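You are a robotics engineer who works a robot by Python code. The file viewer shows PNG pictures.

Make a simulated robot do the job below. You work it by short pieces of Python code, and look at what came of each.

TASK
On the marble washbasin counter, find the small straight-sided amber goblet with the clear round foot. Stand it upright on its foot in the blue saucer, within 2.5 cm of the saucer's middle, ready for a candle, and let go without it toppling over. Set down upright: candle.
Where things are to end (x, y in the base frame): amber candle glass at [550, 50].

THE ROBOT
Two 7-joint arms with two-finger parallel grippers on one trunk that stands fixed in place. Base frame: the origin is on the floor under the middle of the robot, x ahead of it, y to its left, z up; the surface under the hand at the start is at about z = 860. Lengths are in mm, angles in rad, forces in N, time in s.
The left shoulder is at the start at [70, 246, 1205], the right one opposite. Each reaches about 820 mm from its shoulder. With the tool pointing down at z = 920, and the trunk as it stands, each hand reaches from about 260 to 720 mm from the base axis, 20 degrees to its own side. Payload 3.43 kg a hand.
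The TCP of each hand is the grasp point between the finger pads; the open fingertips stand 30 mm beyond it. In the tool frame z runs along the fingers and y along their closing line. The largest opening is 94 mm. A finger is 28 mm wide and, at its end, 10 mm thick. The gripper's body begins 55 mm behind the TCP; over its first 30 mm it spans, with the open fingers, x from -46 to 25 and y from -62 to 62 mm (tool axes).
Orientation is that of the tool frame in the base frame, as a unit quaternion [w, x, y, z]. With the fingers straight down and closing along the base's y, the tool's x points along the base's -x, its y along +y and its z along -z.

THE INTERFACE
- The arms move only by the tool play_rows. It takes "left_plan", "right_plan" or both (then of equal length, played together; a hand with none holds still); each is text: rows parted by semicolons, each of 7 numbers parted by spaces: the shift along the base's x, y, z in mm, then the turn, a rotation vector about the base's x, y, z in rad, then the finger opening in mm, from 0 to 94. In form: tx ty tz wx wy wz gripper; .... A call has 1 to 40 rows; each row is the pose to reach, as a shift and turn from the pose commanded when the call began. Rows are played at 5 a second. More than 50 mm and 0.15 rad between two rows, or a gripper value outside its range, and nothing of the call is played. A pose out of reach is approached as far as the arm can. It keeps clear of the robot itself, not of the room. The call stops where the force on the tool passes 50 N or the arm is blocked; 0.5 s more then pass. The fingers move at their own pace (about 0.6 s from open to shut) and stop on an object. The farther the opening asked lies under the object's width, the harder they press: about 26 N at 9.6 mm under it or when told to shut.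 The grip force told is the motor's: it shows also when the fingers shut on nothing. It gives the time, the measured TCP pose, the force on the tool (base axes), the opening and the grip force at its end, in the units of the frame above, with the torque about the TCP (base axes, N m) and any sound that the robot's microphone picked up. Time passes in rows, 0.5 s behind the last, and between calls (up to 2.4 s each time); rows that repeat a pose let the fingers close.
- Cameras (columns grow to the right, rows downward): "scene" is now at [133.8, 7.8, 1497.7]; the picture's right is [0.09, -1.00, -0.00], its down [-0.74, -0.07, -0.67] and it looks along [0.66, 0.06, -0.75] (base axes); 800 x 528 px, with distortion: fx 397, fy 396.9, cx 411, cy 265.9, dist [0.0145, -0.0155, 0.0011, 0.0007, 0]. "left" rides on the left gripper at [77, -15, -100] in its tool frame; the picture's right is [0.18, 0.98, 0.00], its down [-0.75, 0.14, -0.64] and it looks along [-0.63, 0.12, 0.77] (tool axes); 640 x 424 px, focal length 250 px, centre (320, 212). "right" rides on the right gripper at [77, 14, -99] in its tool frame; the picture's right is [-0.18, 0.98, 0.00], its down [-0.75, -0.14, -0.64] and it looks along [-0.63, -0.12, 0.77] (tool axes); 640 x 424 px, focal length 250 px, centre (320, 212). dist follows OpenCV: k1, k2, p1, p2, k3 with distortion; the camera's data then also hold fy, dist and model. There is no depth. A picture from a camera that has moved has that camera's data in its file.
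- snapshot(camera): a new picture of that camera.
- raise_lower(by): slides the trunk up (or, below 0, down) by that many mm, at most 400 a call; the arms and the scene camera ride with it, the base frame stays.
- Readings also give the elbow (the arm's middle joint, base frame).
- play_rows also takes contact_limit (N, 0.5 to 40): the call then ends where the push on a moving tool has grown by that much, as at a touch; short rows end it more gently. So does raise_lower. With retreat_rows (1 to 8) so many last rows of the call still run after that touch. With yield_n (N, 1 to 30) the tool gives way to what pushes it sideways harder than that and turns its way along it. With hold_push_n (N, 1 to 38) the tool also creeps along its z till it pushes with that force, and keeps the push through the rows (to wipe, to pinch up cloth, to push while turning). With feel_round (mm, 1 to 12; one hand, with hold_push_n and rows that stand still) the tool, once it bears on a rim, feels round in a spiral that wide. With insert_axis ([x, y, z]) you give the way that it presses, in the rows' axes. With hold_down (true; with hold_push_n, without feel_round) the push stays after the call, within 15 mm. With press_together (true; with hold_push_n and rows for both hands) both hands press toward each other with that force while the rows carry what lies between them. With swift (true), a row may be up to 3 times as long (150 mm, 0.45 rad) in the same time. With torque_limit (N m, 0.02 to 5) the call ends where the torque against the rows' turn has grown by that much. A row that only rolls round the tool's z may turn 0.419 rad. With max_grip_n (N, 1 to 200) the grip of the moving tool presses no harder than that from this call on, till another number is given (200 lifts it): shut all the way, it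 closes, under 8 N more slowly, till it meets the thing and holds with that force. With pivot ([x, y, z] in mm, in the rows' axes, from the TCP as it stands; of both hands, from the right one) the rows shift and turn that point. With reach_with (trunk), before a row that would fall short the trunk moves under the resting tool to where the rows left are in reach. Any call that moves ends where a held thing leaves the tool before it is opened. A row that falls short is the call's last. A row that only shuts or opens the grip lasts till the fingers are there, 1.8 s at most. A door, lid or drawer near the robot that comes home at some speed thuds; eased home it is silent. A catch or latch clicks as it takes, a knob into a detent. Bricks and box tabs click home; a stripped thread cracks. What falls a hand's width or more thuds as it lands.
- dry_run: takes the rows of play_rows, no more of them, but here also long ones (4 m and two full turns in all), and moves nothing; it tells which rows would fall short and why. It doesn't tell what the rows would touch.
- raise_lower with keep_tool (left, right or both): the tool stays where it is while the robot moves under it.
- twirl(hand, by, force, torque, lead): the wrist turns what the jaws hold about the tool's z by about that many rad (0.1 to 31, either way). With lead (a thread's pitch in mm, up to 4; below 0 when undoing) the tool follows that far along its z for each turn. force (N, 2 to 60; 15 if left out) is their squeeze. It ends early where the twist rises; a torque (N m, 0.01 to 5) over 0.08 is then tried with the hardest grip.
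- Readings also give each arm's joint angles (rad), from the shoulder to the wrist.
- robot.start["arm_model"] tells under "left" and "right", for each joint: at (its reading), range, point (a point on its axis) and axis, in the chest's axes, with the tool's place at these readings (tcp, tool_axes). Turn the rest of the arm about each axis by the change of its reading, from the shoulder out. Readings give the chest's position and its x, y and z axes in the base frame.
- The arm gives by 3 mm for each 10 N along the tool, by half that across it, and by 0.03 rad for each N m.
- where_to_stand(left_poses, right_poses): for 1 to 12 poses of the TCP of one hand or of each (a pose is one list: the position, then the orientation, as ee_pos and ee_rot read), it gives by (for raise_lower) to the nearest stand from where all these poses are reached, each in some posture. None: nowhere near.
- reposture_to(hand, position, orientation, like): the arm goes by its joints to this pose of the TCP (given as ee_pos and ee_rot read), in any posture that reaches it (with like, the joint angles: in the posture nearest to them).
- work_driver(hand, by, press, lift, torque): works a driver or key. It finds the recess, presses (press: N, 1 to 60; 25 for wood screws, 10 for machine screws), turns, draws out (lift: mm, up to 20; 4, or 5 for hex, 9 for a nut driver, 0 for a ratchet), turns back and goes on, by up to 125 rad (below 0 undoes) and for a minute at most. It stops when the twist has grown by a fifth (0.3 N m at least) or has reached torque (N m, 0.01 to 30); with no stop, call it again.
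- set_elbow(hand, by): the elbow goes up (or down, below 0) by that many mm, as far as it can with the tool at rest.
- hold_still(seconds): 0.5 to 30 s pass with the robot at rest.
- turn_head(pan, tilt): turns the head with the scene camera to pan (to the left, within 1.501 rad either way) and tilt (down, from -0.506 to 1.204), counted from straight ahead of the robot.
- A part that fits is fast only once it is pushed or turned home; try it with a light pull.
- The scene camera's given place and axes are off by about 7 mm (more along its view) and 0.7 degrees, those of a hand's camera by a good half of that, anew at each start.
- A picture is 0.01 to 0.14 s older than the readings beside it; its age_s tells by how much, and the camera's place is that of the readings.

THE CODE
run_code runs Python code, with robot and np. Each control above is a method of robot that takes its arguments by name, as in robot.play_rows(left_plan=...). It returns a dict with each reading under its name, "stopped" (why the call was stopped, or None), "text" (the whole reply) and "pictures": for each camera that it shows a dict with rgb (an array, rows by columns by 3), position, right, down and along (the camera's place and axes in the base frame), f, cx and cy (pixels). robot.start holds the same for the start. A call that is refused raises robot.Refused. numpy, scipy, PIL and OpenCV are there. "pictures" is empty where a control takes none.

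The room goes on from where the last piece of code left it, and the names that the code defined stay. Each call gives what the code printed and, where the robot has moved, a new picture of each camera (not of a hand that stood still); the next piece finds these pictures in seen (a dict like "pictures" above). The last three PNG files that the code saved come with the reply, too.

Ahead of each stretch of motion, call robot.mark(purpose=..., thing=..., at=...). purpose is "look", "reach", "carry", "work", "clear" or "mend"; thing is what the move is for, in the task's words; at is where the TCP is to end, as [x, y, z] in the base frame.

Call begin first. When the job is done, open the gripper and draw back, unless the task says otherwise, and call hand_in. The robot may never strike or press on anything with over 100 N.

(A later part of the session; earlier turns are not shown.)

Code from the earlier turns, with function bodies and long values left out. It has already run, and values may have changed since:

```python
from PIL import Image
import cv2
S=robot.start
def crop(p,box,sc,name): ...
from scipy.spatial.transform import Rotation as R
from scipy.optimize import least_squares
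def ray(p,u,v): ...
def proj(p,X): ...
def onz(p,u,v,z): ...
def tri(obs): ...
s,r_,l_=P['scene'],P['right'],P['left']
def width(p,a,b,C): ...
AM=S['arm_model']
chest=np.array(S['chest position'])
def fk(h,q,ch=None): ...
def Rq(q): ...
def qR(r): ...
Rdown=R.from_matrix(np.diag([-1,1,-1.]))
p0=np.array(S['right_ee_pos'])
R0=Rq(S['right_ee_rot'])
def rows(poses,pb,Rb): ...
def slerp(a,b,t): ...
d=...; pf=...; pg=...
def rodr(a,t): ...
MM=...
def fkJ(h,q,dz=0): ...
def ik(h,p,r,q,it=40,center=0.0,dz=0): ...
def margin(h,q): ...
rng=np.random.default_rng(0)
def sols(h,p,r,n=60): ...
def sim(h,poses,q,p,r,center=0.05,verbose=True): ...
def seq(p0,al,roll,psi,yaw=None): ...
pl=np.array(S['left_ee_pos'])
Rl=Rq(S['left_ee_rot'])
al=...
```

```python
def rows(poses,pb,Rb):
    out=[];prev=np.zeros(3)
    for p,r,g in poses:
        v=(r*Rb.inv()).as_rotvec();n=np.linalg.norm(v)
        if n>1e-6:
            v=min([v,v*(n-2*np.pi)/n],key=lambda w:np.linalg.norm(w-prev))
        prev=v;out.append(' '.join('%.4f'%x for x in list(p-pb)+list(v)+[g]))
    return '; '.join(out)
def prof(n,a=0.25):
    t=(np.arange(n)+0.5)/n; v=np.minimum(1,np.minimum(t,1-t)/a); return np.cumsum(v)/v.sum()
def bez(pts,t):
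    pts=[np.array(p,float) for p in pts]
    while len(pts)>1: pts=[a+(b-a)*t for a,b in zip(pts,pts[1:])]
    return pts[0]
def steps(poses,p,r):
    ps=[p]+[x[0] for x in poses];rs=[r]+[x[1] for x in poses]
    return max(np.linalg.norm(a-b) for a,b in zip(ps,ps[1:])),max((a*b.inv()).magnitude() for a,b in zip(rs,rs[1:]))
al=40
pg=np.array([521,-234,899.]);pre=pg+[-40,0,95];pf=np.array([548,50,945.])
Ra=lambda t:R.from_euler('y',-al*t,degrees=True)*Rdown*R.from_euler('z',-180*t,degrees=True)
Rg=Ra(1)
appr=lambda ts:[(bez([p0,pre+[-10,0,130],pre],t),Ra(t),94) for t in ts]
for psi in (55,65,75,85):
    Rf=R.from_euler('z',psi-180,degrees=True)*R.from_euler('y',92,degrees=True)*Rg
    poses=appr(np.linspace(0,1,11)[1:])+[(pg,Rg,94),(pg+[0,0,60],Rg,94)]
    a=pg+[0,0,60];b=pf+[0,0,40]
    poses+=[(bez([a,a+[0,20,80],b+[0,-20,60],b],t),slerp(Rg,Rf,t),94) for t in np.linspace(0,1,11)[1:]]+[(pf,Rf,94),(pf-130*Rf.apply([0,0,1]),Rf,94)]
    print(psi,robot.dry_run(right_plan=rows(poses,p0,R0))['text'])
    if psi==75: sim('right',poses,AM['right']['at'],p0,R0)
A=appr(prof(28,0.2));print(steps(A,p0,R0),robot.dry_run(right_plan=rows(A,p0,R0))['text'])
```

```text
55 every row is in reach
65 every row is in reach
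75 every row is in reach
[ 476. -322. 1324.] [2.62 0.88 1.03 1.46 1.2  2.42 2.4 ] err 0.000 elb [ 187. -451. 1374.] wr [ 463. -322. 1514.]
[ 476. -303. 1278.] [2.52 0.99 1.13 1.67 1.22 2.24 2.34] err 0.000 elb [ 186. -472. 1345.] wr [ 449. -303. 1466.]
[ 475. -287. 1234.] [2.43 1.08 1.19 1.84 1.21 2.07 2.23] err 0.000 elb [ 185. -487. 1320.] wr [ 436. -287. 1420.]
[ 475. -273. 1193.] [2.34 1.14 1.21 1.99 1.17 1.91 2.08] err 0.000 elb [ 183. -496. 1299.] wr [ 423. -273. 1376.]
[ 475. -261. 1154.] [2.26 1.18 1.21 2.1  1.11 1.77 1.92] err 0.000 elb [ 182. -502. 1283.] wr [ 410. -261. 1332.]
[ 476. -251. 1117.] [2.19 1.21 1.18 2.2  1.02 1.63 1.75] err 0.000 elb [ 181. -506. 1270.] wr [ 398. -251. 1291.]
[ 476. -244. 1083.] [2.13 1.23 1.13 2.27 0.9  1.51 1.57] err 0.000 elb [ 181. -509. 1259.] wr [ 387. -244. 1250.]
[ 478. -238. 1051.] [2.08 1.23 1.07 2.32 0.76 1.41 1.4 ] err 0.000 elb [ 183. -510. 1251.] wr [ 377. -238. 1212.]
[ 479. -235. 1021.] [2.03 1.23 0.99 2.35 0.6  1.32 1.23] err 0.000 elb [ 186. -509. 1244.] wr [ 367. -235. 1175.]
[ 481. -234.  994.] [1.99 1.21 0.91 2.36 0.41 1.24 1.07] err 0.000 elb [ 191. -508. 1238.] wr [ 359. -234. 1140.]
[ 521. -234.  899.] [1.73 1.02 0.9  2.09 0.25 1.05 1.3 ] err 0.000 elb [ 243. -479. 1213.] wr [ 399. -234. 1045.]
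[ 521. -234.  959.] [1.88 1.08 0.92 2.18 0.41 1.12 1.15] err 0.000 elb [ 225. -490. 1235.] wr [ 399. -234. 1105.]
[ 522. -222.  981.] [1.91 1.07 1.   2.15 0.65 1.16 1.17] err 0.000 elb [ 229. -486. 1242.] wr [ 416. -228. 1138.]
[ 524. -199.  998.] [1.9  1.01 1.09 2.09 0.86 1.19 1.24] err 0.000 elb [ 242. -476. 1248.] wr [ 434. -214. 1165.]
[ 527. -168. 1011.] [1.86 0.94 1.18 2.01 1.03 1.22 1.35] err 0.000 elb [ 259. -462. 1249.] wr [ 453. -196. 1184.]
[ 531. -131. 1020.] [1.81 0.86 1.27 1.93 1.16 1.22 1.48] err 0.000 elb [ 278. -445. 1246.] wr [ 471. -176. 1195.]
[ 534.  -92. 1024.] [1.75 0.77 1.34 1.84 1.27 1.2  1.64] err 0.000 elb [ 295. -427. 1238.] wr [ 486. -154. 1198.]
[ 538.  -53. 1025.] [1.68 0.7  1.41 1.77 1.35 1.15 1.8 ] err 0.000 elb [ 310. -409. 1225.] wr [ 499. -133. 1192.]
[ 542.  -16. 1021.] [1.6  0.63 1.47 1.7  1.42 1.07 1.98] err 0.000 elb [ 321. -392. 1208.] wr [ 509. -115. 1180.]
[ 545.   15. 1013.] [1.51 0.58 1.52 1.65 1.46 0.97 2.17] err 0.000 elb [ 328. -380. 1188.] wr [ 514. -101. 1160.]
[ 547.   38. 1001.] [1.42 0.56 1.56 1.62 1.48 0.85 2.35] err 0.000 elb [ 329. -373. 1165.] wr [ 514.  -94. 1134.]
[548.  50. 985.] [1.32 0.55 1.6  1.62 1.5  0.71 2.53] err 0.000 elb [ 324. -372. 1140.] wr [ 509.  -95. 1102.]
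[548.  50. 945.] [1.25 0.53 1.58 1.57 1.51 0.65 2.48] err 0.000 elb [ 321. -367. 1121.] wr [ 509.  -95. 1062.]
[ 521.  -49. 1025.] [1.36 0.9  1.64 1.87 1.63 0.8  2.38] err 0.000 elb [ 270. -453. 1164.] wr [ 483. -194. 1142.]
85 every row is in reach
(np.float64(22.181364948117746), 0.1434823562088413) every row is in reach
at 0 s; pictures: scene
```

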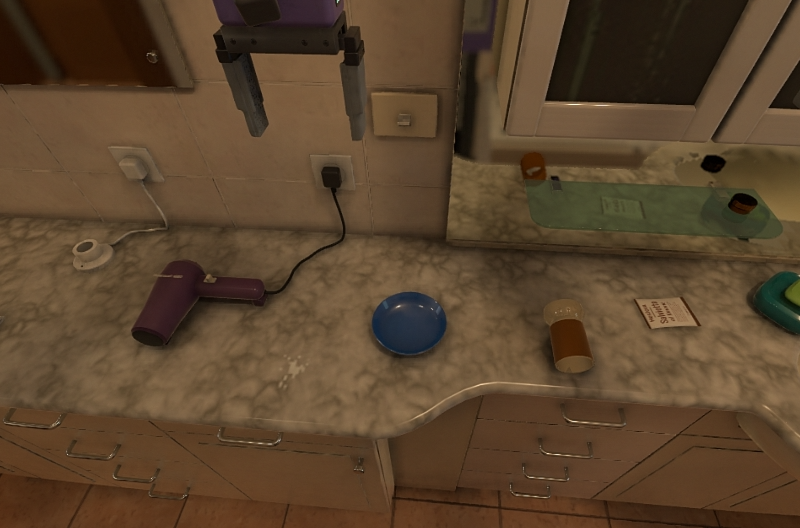

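```python
robot.mark(purpose='reach',thing='amber goblet',at=pg.tolist())
res=robot.play_rows(right_plan=rows(A,p0,R0));print(res['text'])
pc,Rc=A[-1][0],A[-1][1]
print((Rq(res['right_ee_rot'])*Rc.inv()).as_rotvec(),np.array(res['right_ee_pos'])-pc)
```

```text
time_s: 6.0
left_ee_pos: [504.5, 148.3, 1321.3]
left_ee_rot: [0.001, 0.001, 1.0, 0.0]
left_force: [0.9, 0.7, 0.1]
left_moment: [0.02, 0.0, -0.02]
left_grip_width: 94.0
left_finger_force: 0.1
left_joint angles: [2.73, 0.225, 0.618, 1.257, 0.264, -2.023, 1.162]
left_elbow: [206.5, 294.2, 1459.7]
right_ee_pos: [479.4, -233.5, 994.4]
right_ee_rot: [-0.001, 0.94, 0.0, 0.341]
right_force: [0.3, -0.2, -0.1]
right_moment: [-0.01, -0.01, 0.03]
right_grip_width: 93.8
right_finger_force: 0.0
right_joint angles: [2.171, 1.138, 0.717, 2.358, 0.454, 1.169, 1.166]
right_elbow: [197.7, -500.9, 1264.6]
right joints allow a turn about the tool's z of: [2.094, -5.236]
trunk travel left (down, up): [-785.0, 55.0]
chest position: [0.7, 1.2, 1204.4]
chest axes: [[1.0, 0.0, -0.0002], [0.0, 1.0, 0.0001], [0.0002, -0.0001, 1.0]]
head pan, tilt: [0.094, 0.843]
[0.002 0.002 0.001] [-1.6  0.5  0.4]
at 6 s; pictures: scene, right
```

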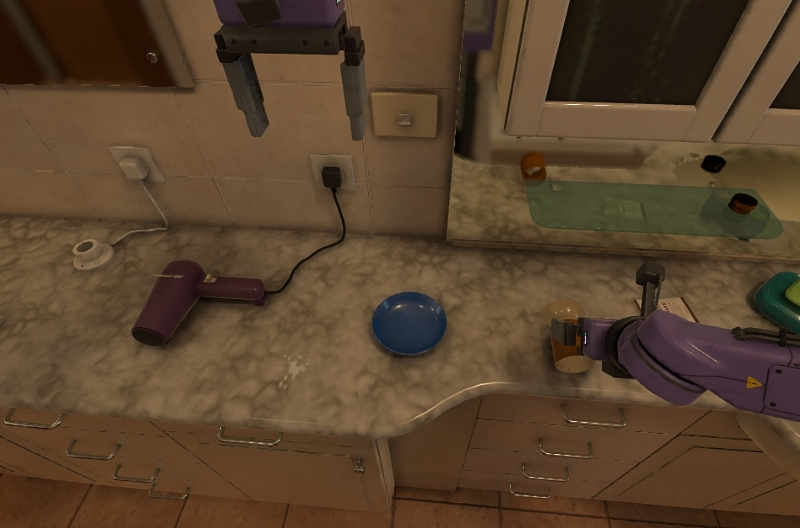

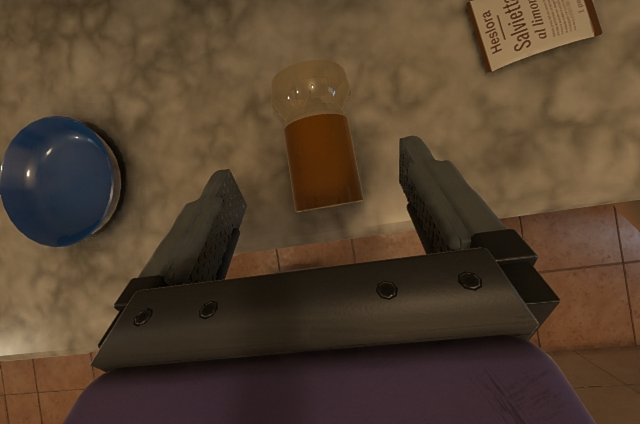

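```python
h1=seen['right'];s1=seen['scene']
print({a:b for a,b in h1.items() if a!='rgb'})
def circ(c,ax,r,n=72):
    ax=ax/np.linalg.norm(ax);u=np.cross(ax,[0.1,1,0.05]);u/=np.linalg.norm(u);v=np.cross(ax,u);t=np.linspace(0,2*np.pi,n,endpoint=False)
    return c+r*(np.outer(np.cos(t),u)+np.outer(np.sin(t),v))
def over(p,box,sc,name,curves=()):
    crop(p,box,sc,name);a=np.array(Image.open(name))
    for c in curves:
        for uv in proj(p,c):
            cv2.circle(a,(int((uv[0]+.5-box[0])*sc),int((uv[1]+.5-box[1])*sc)),1,(0,255,0),-1)
    Image.fromarray(a).save(name)
m=np.array([481,-234.6,891]);ax=np.array([113,1.5,4.]);ax/=np.linalg.norm(ax)
over(h1,(240,45,400,225),6,'a.png',[circ(m,ax,31),circ(m+75*ax,ax,29),circ(m+113*ax,ax,35)])
over(h1,(240,45,400,225),6,'b.png')
over(h1,(0,100,150,260),6,'c.png',[circ(np.array([548,50,883]),np.array([0,0,1.]),69)])
for uv in [(294,211),(363,201),(285,126),(347,116),(272,88),(349,82)]: print(uv,onz(h1,*uv,896))
print('card',tri([(s,635,299),(r_,312,136),(l_,47,84)]), tri([(s,651,329),(r_,301,110),(h1,492,71)]))
```

```text
{'position': array([ 476.2, -248.4, 1119.5]), 'right': array([-0.139, -0.983, -0.119]), 'down': array([-0.99 ,  0.139,  0.011]), 'along': array([ 0.006,  0.119, -0.993]), 'f': 249.7, 'cx': 320.0, 'cy': 212.0, 'age_s': 0.048}
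(294, 211) [ 481.78  -198.026  896.   ]
(363, 201) [ 481.847 -260.794  896.   ]
(285, 126) [ 559.809 -200.71   896.   ]
(347, 116) [ 558.445 -257.381  896.   ]
(272, 88) [ 596.393 -193.61   896.   ]
(349, 82) [ 587.772 -263.28   896.   ]
card (array([ 653.693, -392.403,  860.701]), [array([ 0.5, -0. ]), array([ 0.1, -0.3]), array([0.5, 0.5])]) (array([ 590.471, -406.361,  852.189]), [array([-0.4, -0.2]), array([0.1, 0.5]), array([0.8, 1.7])])
at 6 s; pictures: a.png, b.png, c.png
```

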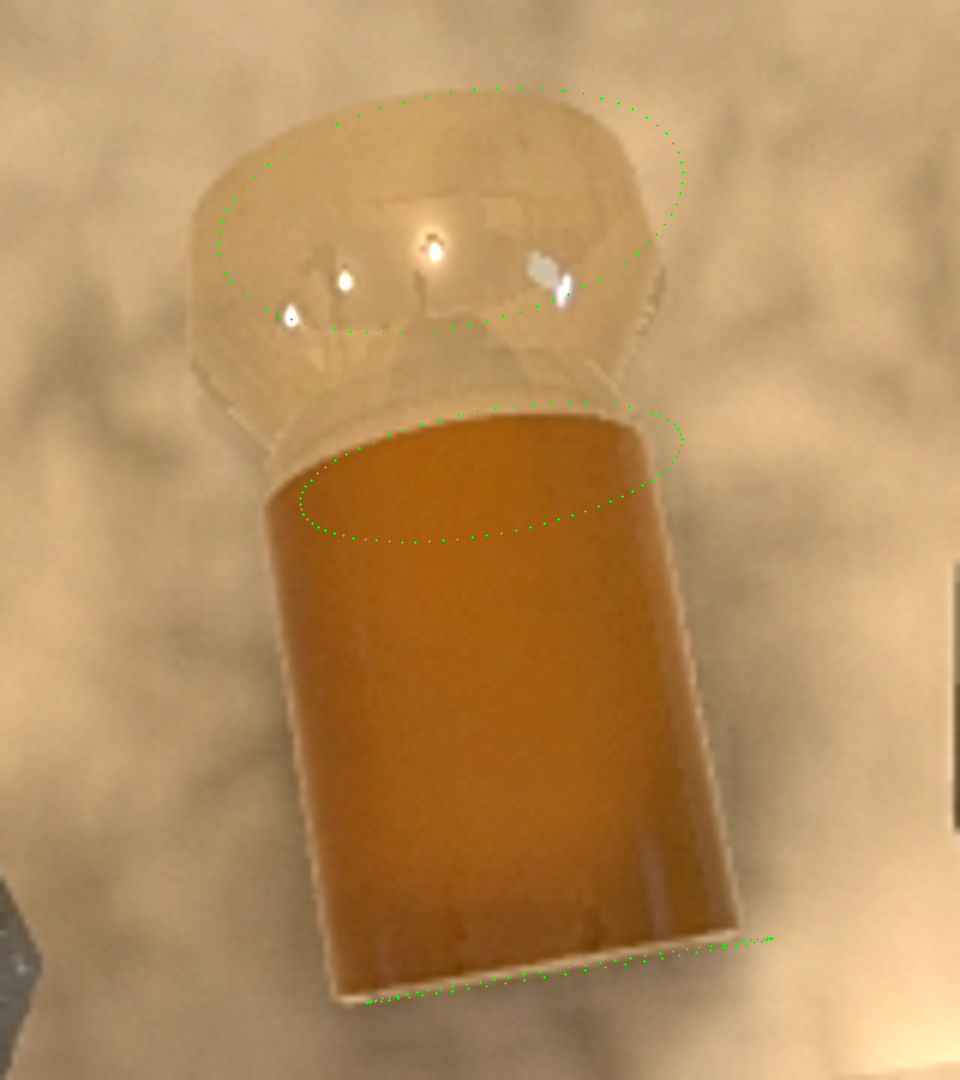

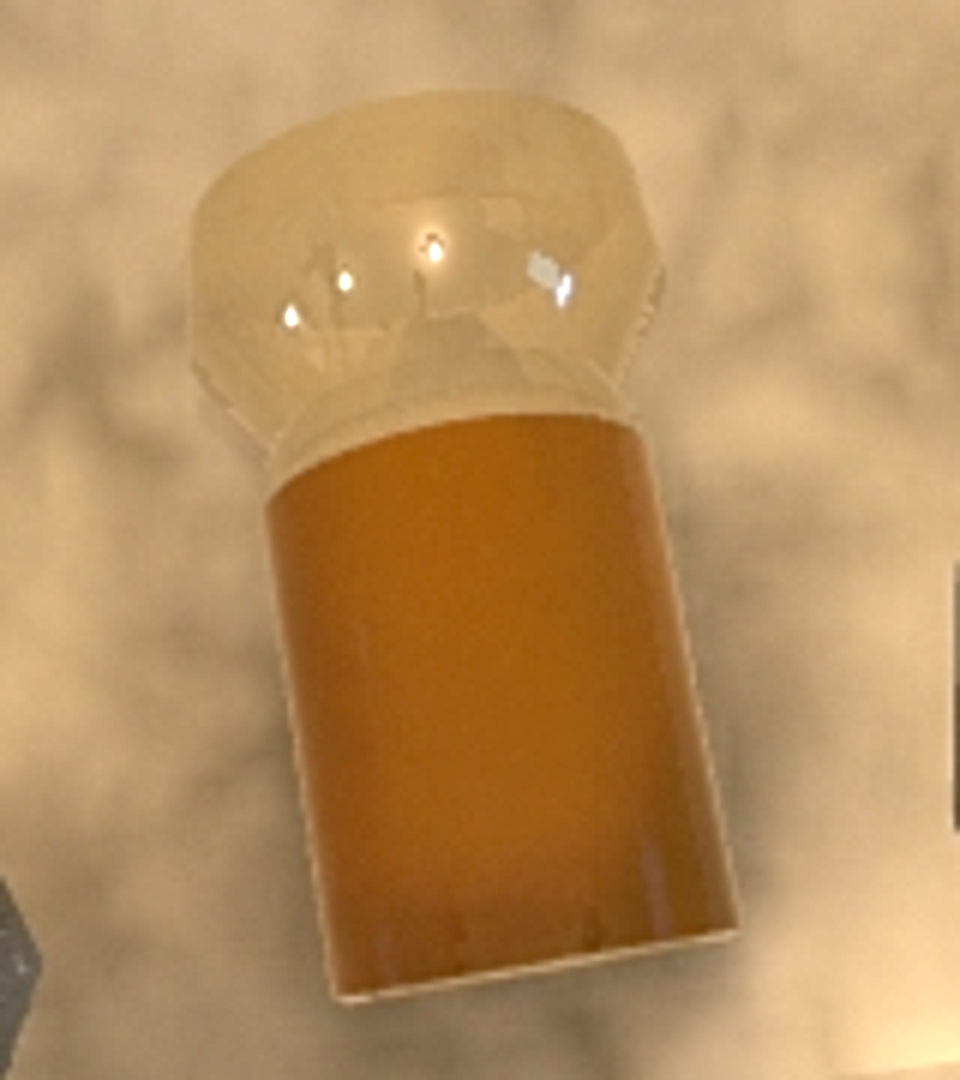

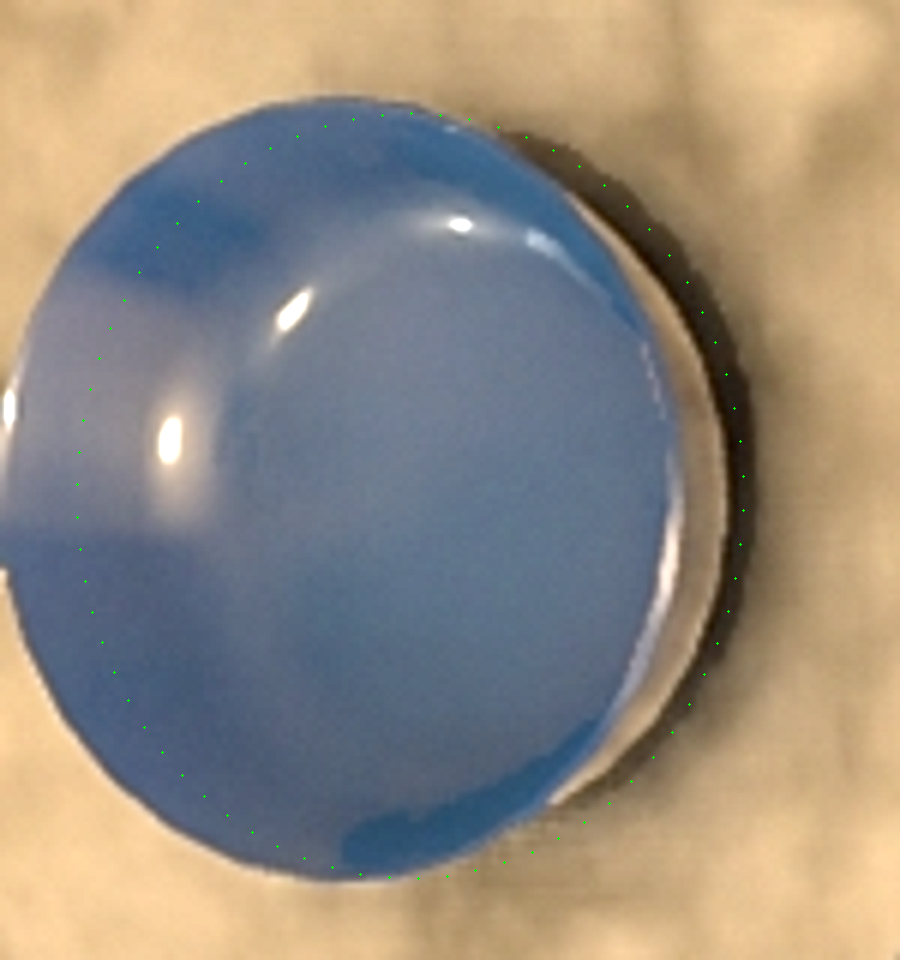

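```python
pe=np.array(res['right_ee_pos']);Re=Rq(res['right_ee_rot'])
def tl(pts): return pe+Re.apply(np.array(pts,float))
cur=[]
for sy in(-1,1):
    cur.append(tl([[x,sy*47,30] for x in np.linspace(-14,14,15)]))
    for x in(-14,14): cur.append(tl([[x,sy*47,z] for z in np.linspace(-30,30,13)]))
cur.append(tl([[25,y,-55] for y in np.linspace(-62,62,32)]))
over(h1,(80,110,580,390),3,'a.png',cur)
over(h1,(180,150,270,250),8,'b.png',cur)
over(h1,(380,120,470,220),8,'c.png',cur)
def ontoolz(p,u,v,z):
    o=Re.inv().apply(p['position']-pe);d=Re.inv().apply(ray(p,u,v));return o+d*(z-o[2])/d[2]
for uv in[(229,169),(400,138),(246,205),(400,181)]:print(ontoolz(h1,*uv,30))
for uv in[(135,289),(488,248)]:print(ontoolz(h1,*uv,-55))
```

```text
[ 14.087 -51.31   30.   ]
[15.181 46.68  30.   ]
[-13.208 -51.465  30.   ]
[-12.648  47.225  30.   ]
[ 22.442 -52.785 -55.   ]
[ 22.517  48.191 -55.   ]
at 6 s; pictures: a.png, b.png, c.png
```

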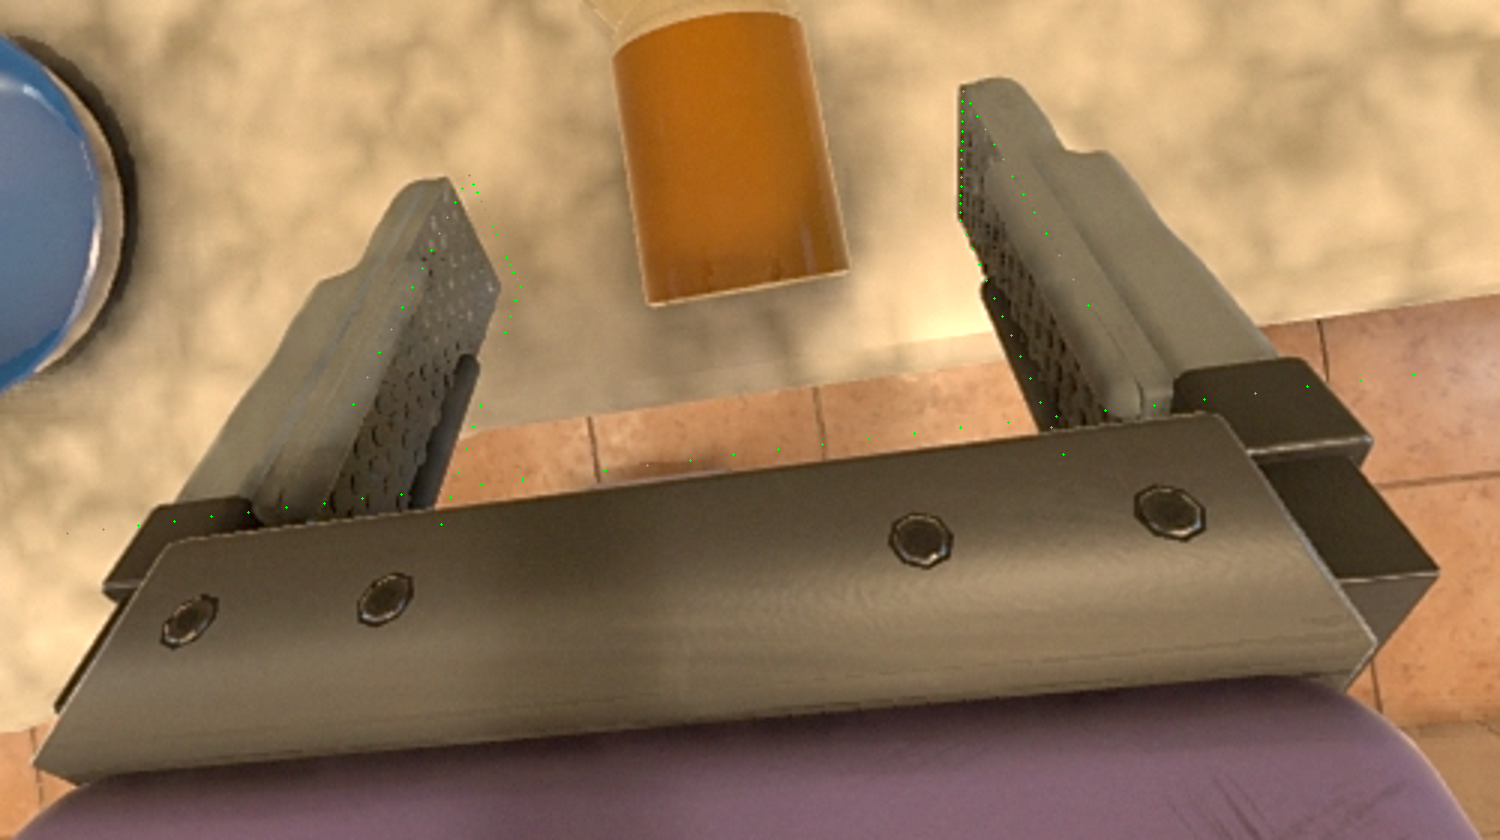

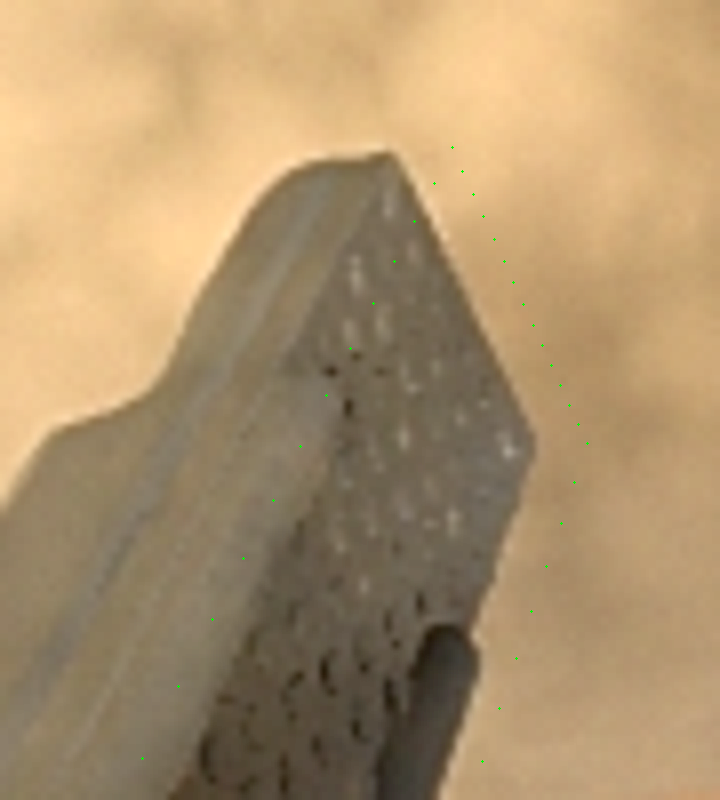

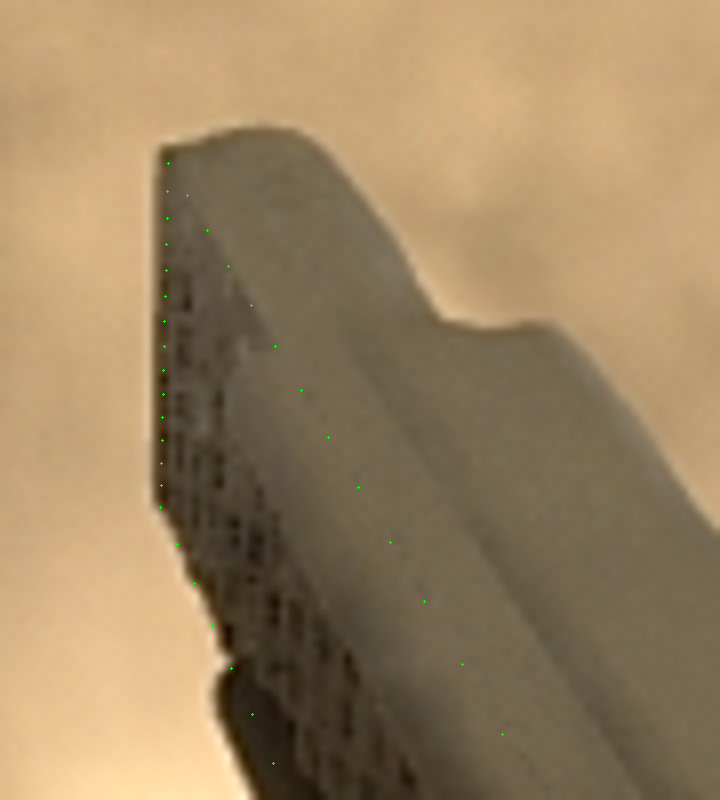

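```python
pg=np.array([523,-231.8,898.5])
robot.mark(purpose='reach',thing='amber goblet',at=pg.tolist())
B=[(pc+(pg-pc)*t,Rg,94) for t in prof(8,0.35)]+[(pg,Rg,94)]+[(pg,Rg,0)]*2
res=robot.play_rows(right_plan=rows(B,pc,Rc),max_grip_n=22);print(res['text'])
pc,Rc=pg,Rg
```

```text
time_s: 9.6
left_ee_pos: [504.5, 148.4, 1321.3]
left_ee_rot: [0.001, 0.001, 1.0, 0.0]
left_force: [0.1, -0.6, -0.3]
left_mean force: [0.03, 0.09, -0.07]
left_moment: [0.0, 0.0, -0.02]
left_grip_width: 94.0
left_finger_force: 0.0
left_joint angles: [2.73, 0.225, 0.618, 1.257, 0.264, -2.023, 1.162]
left_elbow: [206.5, 294.2, 1459.7]
right_ee_pos: [522.3, -232.3, 897.1]
right_ee_rot: [-0.001, 0.94, 0.0, 0.341]
right_force: [1.2, 0.8, 0.6]
right_mean force: [0.24, 0.09, 0.49]
right_moment: [0.01, -0.03, 0.0]
right_grip_width: 61.3
right_finger_force: 20.6
right_joint angles: [1.847, 0.939, 0.752, 2.086, 0.269, 0.995, 1.421]
right_elbow: [257.3, -467.7, 1237.5]
right joints allow a turn about the tool's z of: [2.618, -4.014]
trunk travel left (down, up): [-785.0, 55.0]
chest position: [0.7, 1.3, 1204.4]
chest axes: [[1.0, 0.0001, -0.0002], [-0.0001, 1.0, 0.0], [0.0002, 0.0, 1.0]]
head pan, tilt: [0.094, 0.843]
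at 10 s; pictures: scene, right
```

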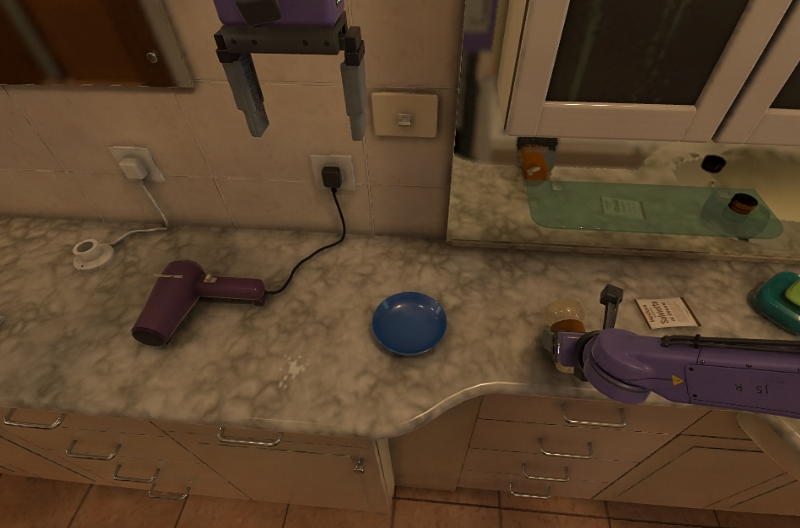

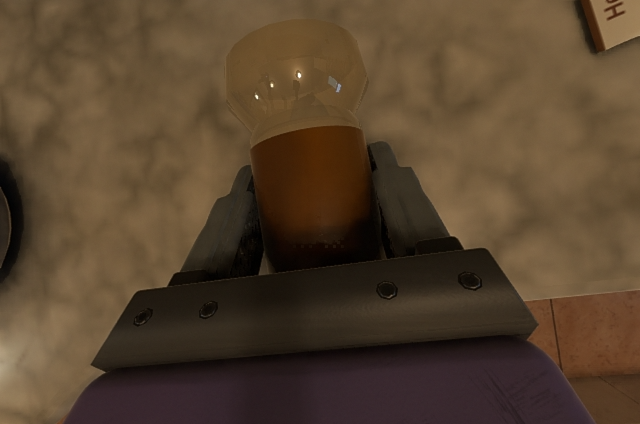

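```python
h2=seen['right'];s2=seen['scene']
pe2=np.array(res['right_ee_pos']);Re2=Rq(res['right_ee_rot'])
def bluec(p,seed):
    a=p['rgb'].astype(int);mk=((a[...,2]-a[...,0])>0).astype(np.uint8)
    mk=cv2.morphologyEx(mk,cv2.MORPH_CLOSE,np.ones((3,3),np.uint8))
    cs,_=cv2.findContours(mk,cv2.RETR_EXTERNAL,cv2.CHAIN_APPROX_NONE)
    c=[c for c in cs if cv2.pointPolygonTest(c,seed,False)>0][0]
    c=cv2.convexHull(c)[:,0];return c[c[:,0]>1]
V=[(s,(409,323)),(r_,(520,48)),(l_,(266,73)),(h1,(60,180))]
RS=[(p['position'],np.array([ray(p,*uv) for uv in bluec(p,sd)])) for p,sd in V]
def f(x,RS):
    return np.concatenate([np.linalg.norm((o+d*((x[2]-o[2])/d[:,2])[:,None])[:,:2]-x[:2],axis=1)-x[3] for o,d in RS])
o=least_squares(f,[550,50,885,69],args=(RS,));print(o.x,np.std(o.fun))
for k in RS: print(least_squares(lambda x:f(np.array([x[0],x[1],o.x[2],x[2]]),[k]),[550,50,69]).x)
m=np.array([482,-230,892]);ax=np.array([1,0,0.035]);ax/=np.linalg.norm(ax)
G=lambda m,ax:[circ(m,ax,31.7),circ(m+74*ax,ax,29),circ(m+98*ax,ax,35.5),circ(m+115*ax,ax,33)]
over(h2,(200,0,420,280),4,'a.png',G(m,ax))
over(h1,(240,45,400,225),5,'b.png',G(m,ax))
psi=75
Rturn=R.from_euler('z',psi-180,degrees=True)*R.from_euler('y',92,degrees=True)
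Rf=Rturn*Rg
foot=m+[0,-2.2,0]+115*ax-pe2
print('foot rel',foot,Rturn.apply(foot))
pf=np.array([550,50,867])-Rturn.apply(foot);ph=pf+[0,0,35];print(pf)
ts=prof(26,0.25)
def sm(t): t=np.clip(t,0,1); return t*t*(3-2*t)
Cc=[(bez([pg,pg+[0,0,150],ph+[0,-15,80],ph],t),slerp(Rg,Rf,u),0) for t,u in zip(ts,np.r_[np.zeros(4),prof(20,0.25),1,1])]
print(steps(Cc,pc,Rc),robot.dry_run(right_plan=rows(Cc,pc,Rc))['text'])
gp=Re2.inv().apply(np.vstack(G(m,ax))-pe2)
for p,r,g in Cc:
    w=p+r.apply(gp);print(p.round(),'low',w[np.argmin(w[:,2])].round(),'xmax',w[:,0].max().round(),'cam',(p+r.apply([77,14,-99])).round())
```

```text
[547.198  51.642 888.609  68.084] 3.8953450388951647
[539.491  50.551  67.395]
[547.874  47.76   68.138]
[551.405  52.371  68.414]
[549.527  56.292  69.063]
foot rel [74.63   0.1   -1.077] [  1.049   3.53  -74.547]
[548.951  46.47  941.547]
(np.float64(21.178922226484083), 0.15122317990884288) every row is in reach
[ 523. -232.  900.] low [ 582. -231.  863.] xmax 599.0 cam [ 518. -246. 1026.]
[ 523. -232.  905.] low [ 582. -231.  868.] xmax 599.0 cam [ 518. -246. 1031.]
[ 523. -231.  914.] low [ 582. -230.  877.] xmax 599.0 cam [ 518. -245. 1039.]
[ 523. -229.  925.] low [ 582. -228.  888.] xmax 599.0 cam [ 519. -243. 1051.]
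[ 524. -225.  939.] low [ 582. -224.  901.] xmax 599.0 cam [ 520. -240. 1064.]
[ 524. -217.  954.] low [ 582. -217.  915.] xmax 600.0 cam [ 523. -236. 1079.]
[ 526. -206.  970.] low [ 582. -207.  929.] xmax 603.0 cam [ 527. -231. 1094.]
[ 527. -192.  984.] low [ 581. -197.  940.] xmax 606.0 cam [ 533. -225. 1105.]
[ 528. -176.  996.] low [ 595. -188.  947.] xmax 609.0 cam [ 540. -220. 1113.]
[ 530. -158. 1006.] low [ 591. -174.  951.] xmax 612.0 cam [ 545. -214. 1118.]
[ 532. -139. 1013.] low [ 586. -157.  954.] xmax 614.0 cam [ 549. -207. 1118.]
[ 534. -119. 1020.] low [ 582. -136.  954.] xmax 614.0 cam [ 552. -198. 1116.]
[ 536.  -98. 1024.] low [ 576. -115.  954.] xmax 614.0 cam [ 553. -188. 1111.]
[ 538.  -78. 1026.] low [570. -93. 952.] xmax 613.0 cam [ 552. -176. 1103.]
[ 540.  -57. 1027.] low [565. -68. 949.] xmax 611.0 cam [ 550. -164. 1093.]
[ 542.  -37. 1026.] low [558. -45. 946.] xmax 608.0 cam [ 546. -151. 1081.]
[ 543.  -19. 1023.] low [552. -22. 941.] xmax 605.0 cam [ 541. -137. 1067.]
[ 545.   -1. 1019.] low [548.   2. 937.] xmax 601.0 cam [ 534. -123. 1052.]
[ 546.   14. 1013.] low [542.  23. 931.] xmax 596.0 cam [ 526. -109. 1036.]
[ 548.   27. 1005.] low [538.  44. 925.] xmax 593.0 cam [ 518.  -95. 1019.]
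[548.  35. 998.] low [536.  58. 920.] xmax 590.0 cam [ 512.  -85. 1005.]
[549.  41. 991.] low [535.  68. 914.] xmax 589.0 cam [507. -78. 994.]
[549.  44. 985.] low [537.  75. 910.] xmax 588.0 cam [504. -74. 986.]
[549.  46. 980.] low [570.  76. 906.] xmax 588.0 cam [503. -72. 981.]
[549.  46. 977.] low [570.  77. 903.] xmax 588.0 cam [503. -71. 978.]
[549.  46. 977.] low [570.  77. 902.] xmax 588.0 cam [503. -71. 977.]
at 10 s; pictures: scene, a.png, b.png
```

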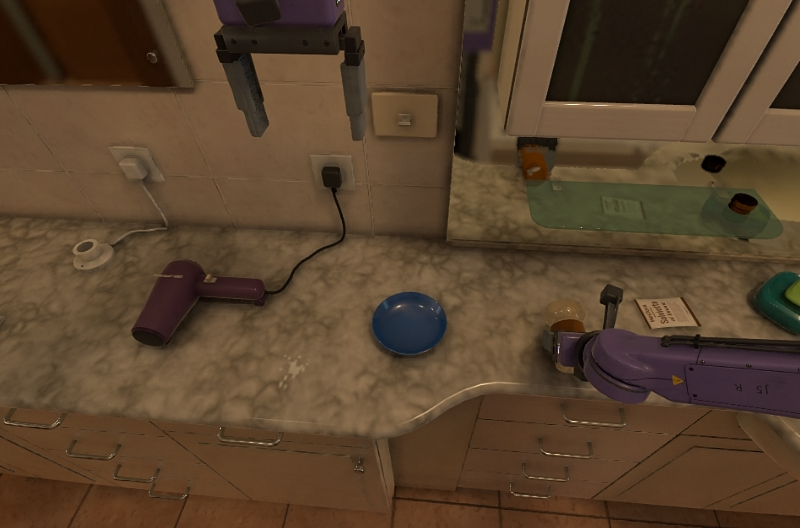

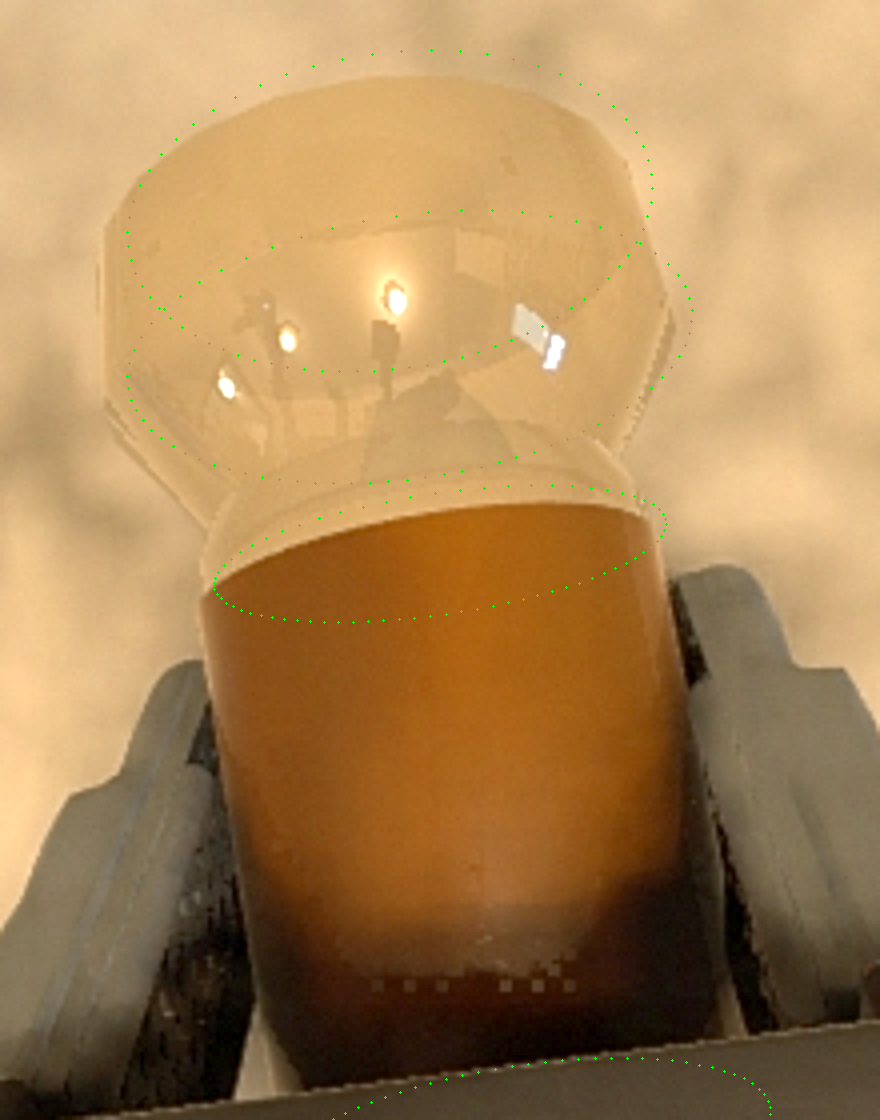

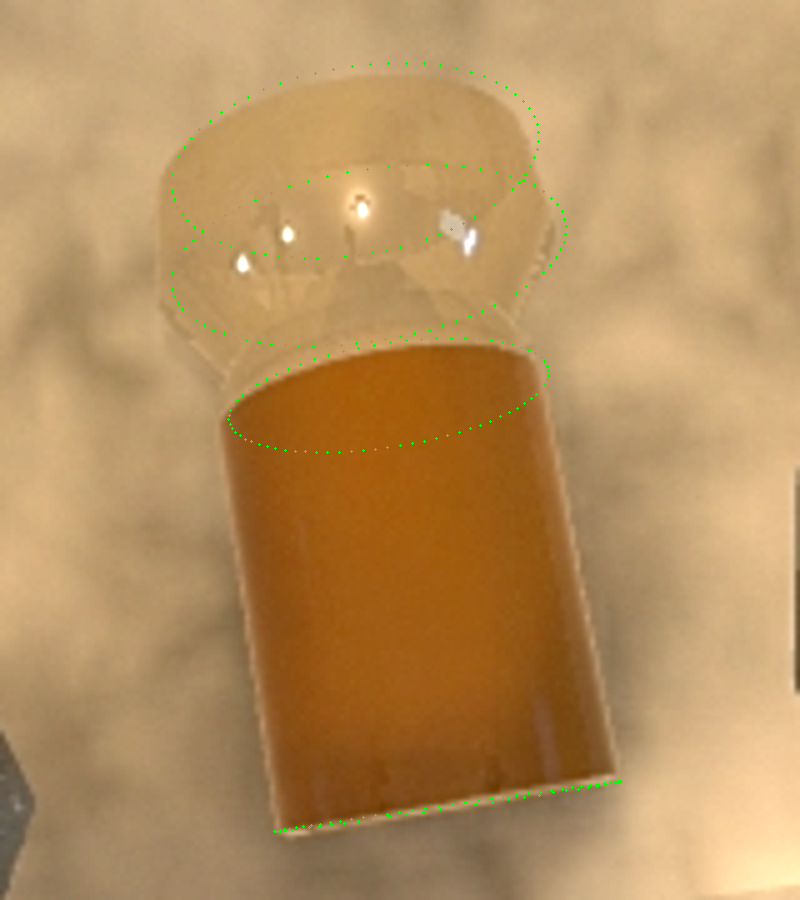

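```python
ts=prof(28,0.25)
Cc=[(bez([pg,pg+[0,0,150],ph+[0,-15,80],ph],t),slerp(Rg,Rf,u),0) for t,u in zip(ts,np.r_[np.zeros(4),prof(22,0.25),1,1])]
print(steps(Cc,pc,Rc))
robot.mark(purpose='carry',thing='amber goblet',at=pf.tolist())
res=robot.play_rows(right_plan=rows(Cc,pc,Rc));print(res['text'])
pc,Rc=ph,Rf
print((Rq(res['right_ee_rot'])*Rc.inv()).as_rotvec(),np.array(res['right_ee_pos'])-pc)
```

```text
(np.float64(19.705363696529957), 0.1370979378294454)
time_s: 15.5
left_ee_pos: [504.8, 148.5, 1321.1]
left_ee_rot: [0.001, 0.001, 1.0, 0.0]
left_force: [-0.4, 0.2, 0.5]
left_moment: [-0.01, 0.01, 0.0]
left_grip_width: 94.0
left_finger_force: 0.1
left_joint angles: [2.73, 0.225, 0.618, 1.257, 0.264, -2.023, 1.162]
left_elbow: [206.5, 294.2, 1459.7]
right_ee_pos: [549.4, 48.5, 975.9]
right_ee_rot: [0.347, -0.547, 0.714, 0.266]
right_force: [-0.4, 0.2, -2.1]
right_moment: [-0.04, -0.02, 0.0]
right_grip_width: 61.1
right_finger_force: 19.2
right_joint angles: [1.377, 0.55, 1.504, 1.602, 1.597, 0.637, 2.519]
right_elbow: [327.4, -371.6, 1151.5]
right joints allow a turn about the tool's z of: [0.524, -5.411]
trunk travel left (down, up): [-785.0, 55.0]
chest position: [1.0, 1.4, 1204.3]
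chest axes: [[1.0, 0.0, -0.0004], [0.0, 1.0, -0.0001], [0.0004, 0.0001, 1.0]]
head pan, tilt: [0.094, 0.843]
[-0.002  0.001 -0.001] [ 0.449  2.03  -0.647]
at 16 s; pictures: scene, right
```

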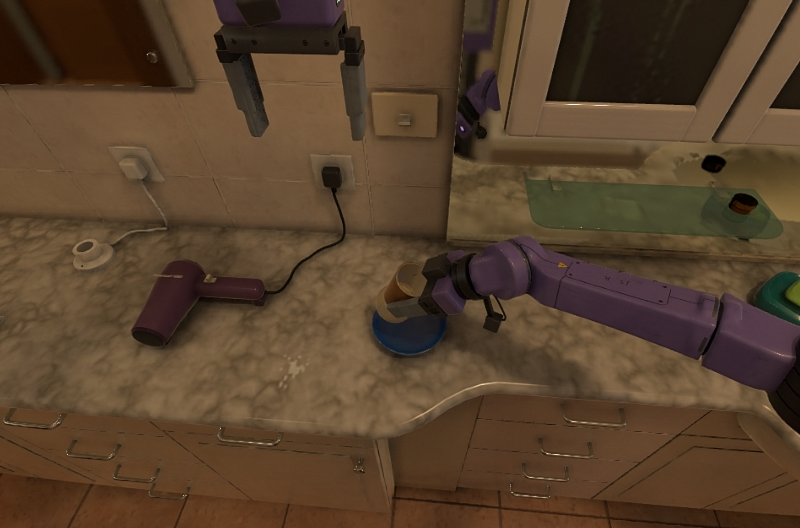

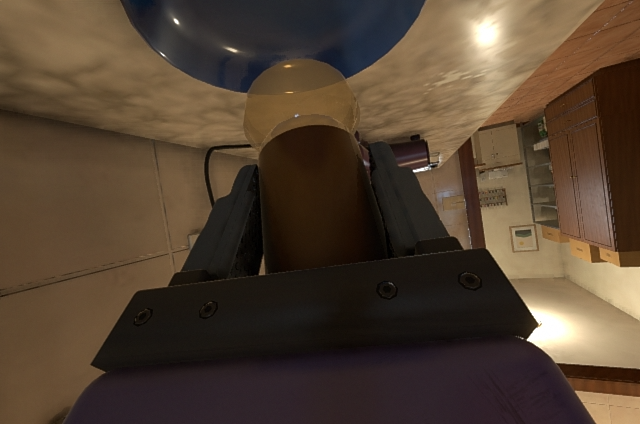

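```python
h3=seen['right'];s3=seen['scene'];l3=robot.snapshot(camera='left')['pictures']['left']
pe3=np.array(res['right_ee_pos']);Re3=Rq(res['right_ee_rot'])
cur=[pe3+Re3.apply(gp)]
over(h3,(200,0,420,280),4,'a.png',cur)
over(s3,(355,245,465,365),9,'b.png',cur)
over(l3,(180,20,320,160),7,'c.png',cur)
```

```text
at 16 s; pictures: a.png, b.png, c.png
```

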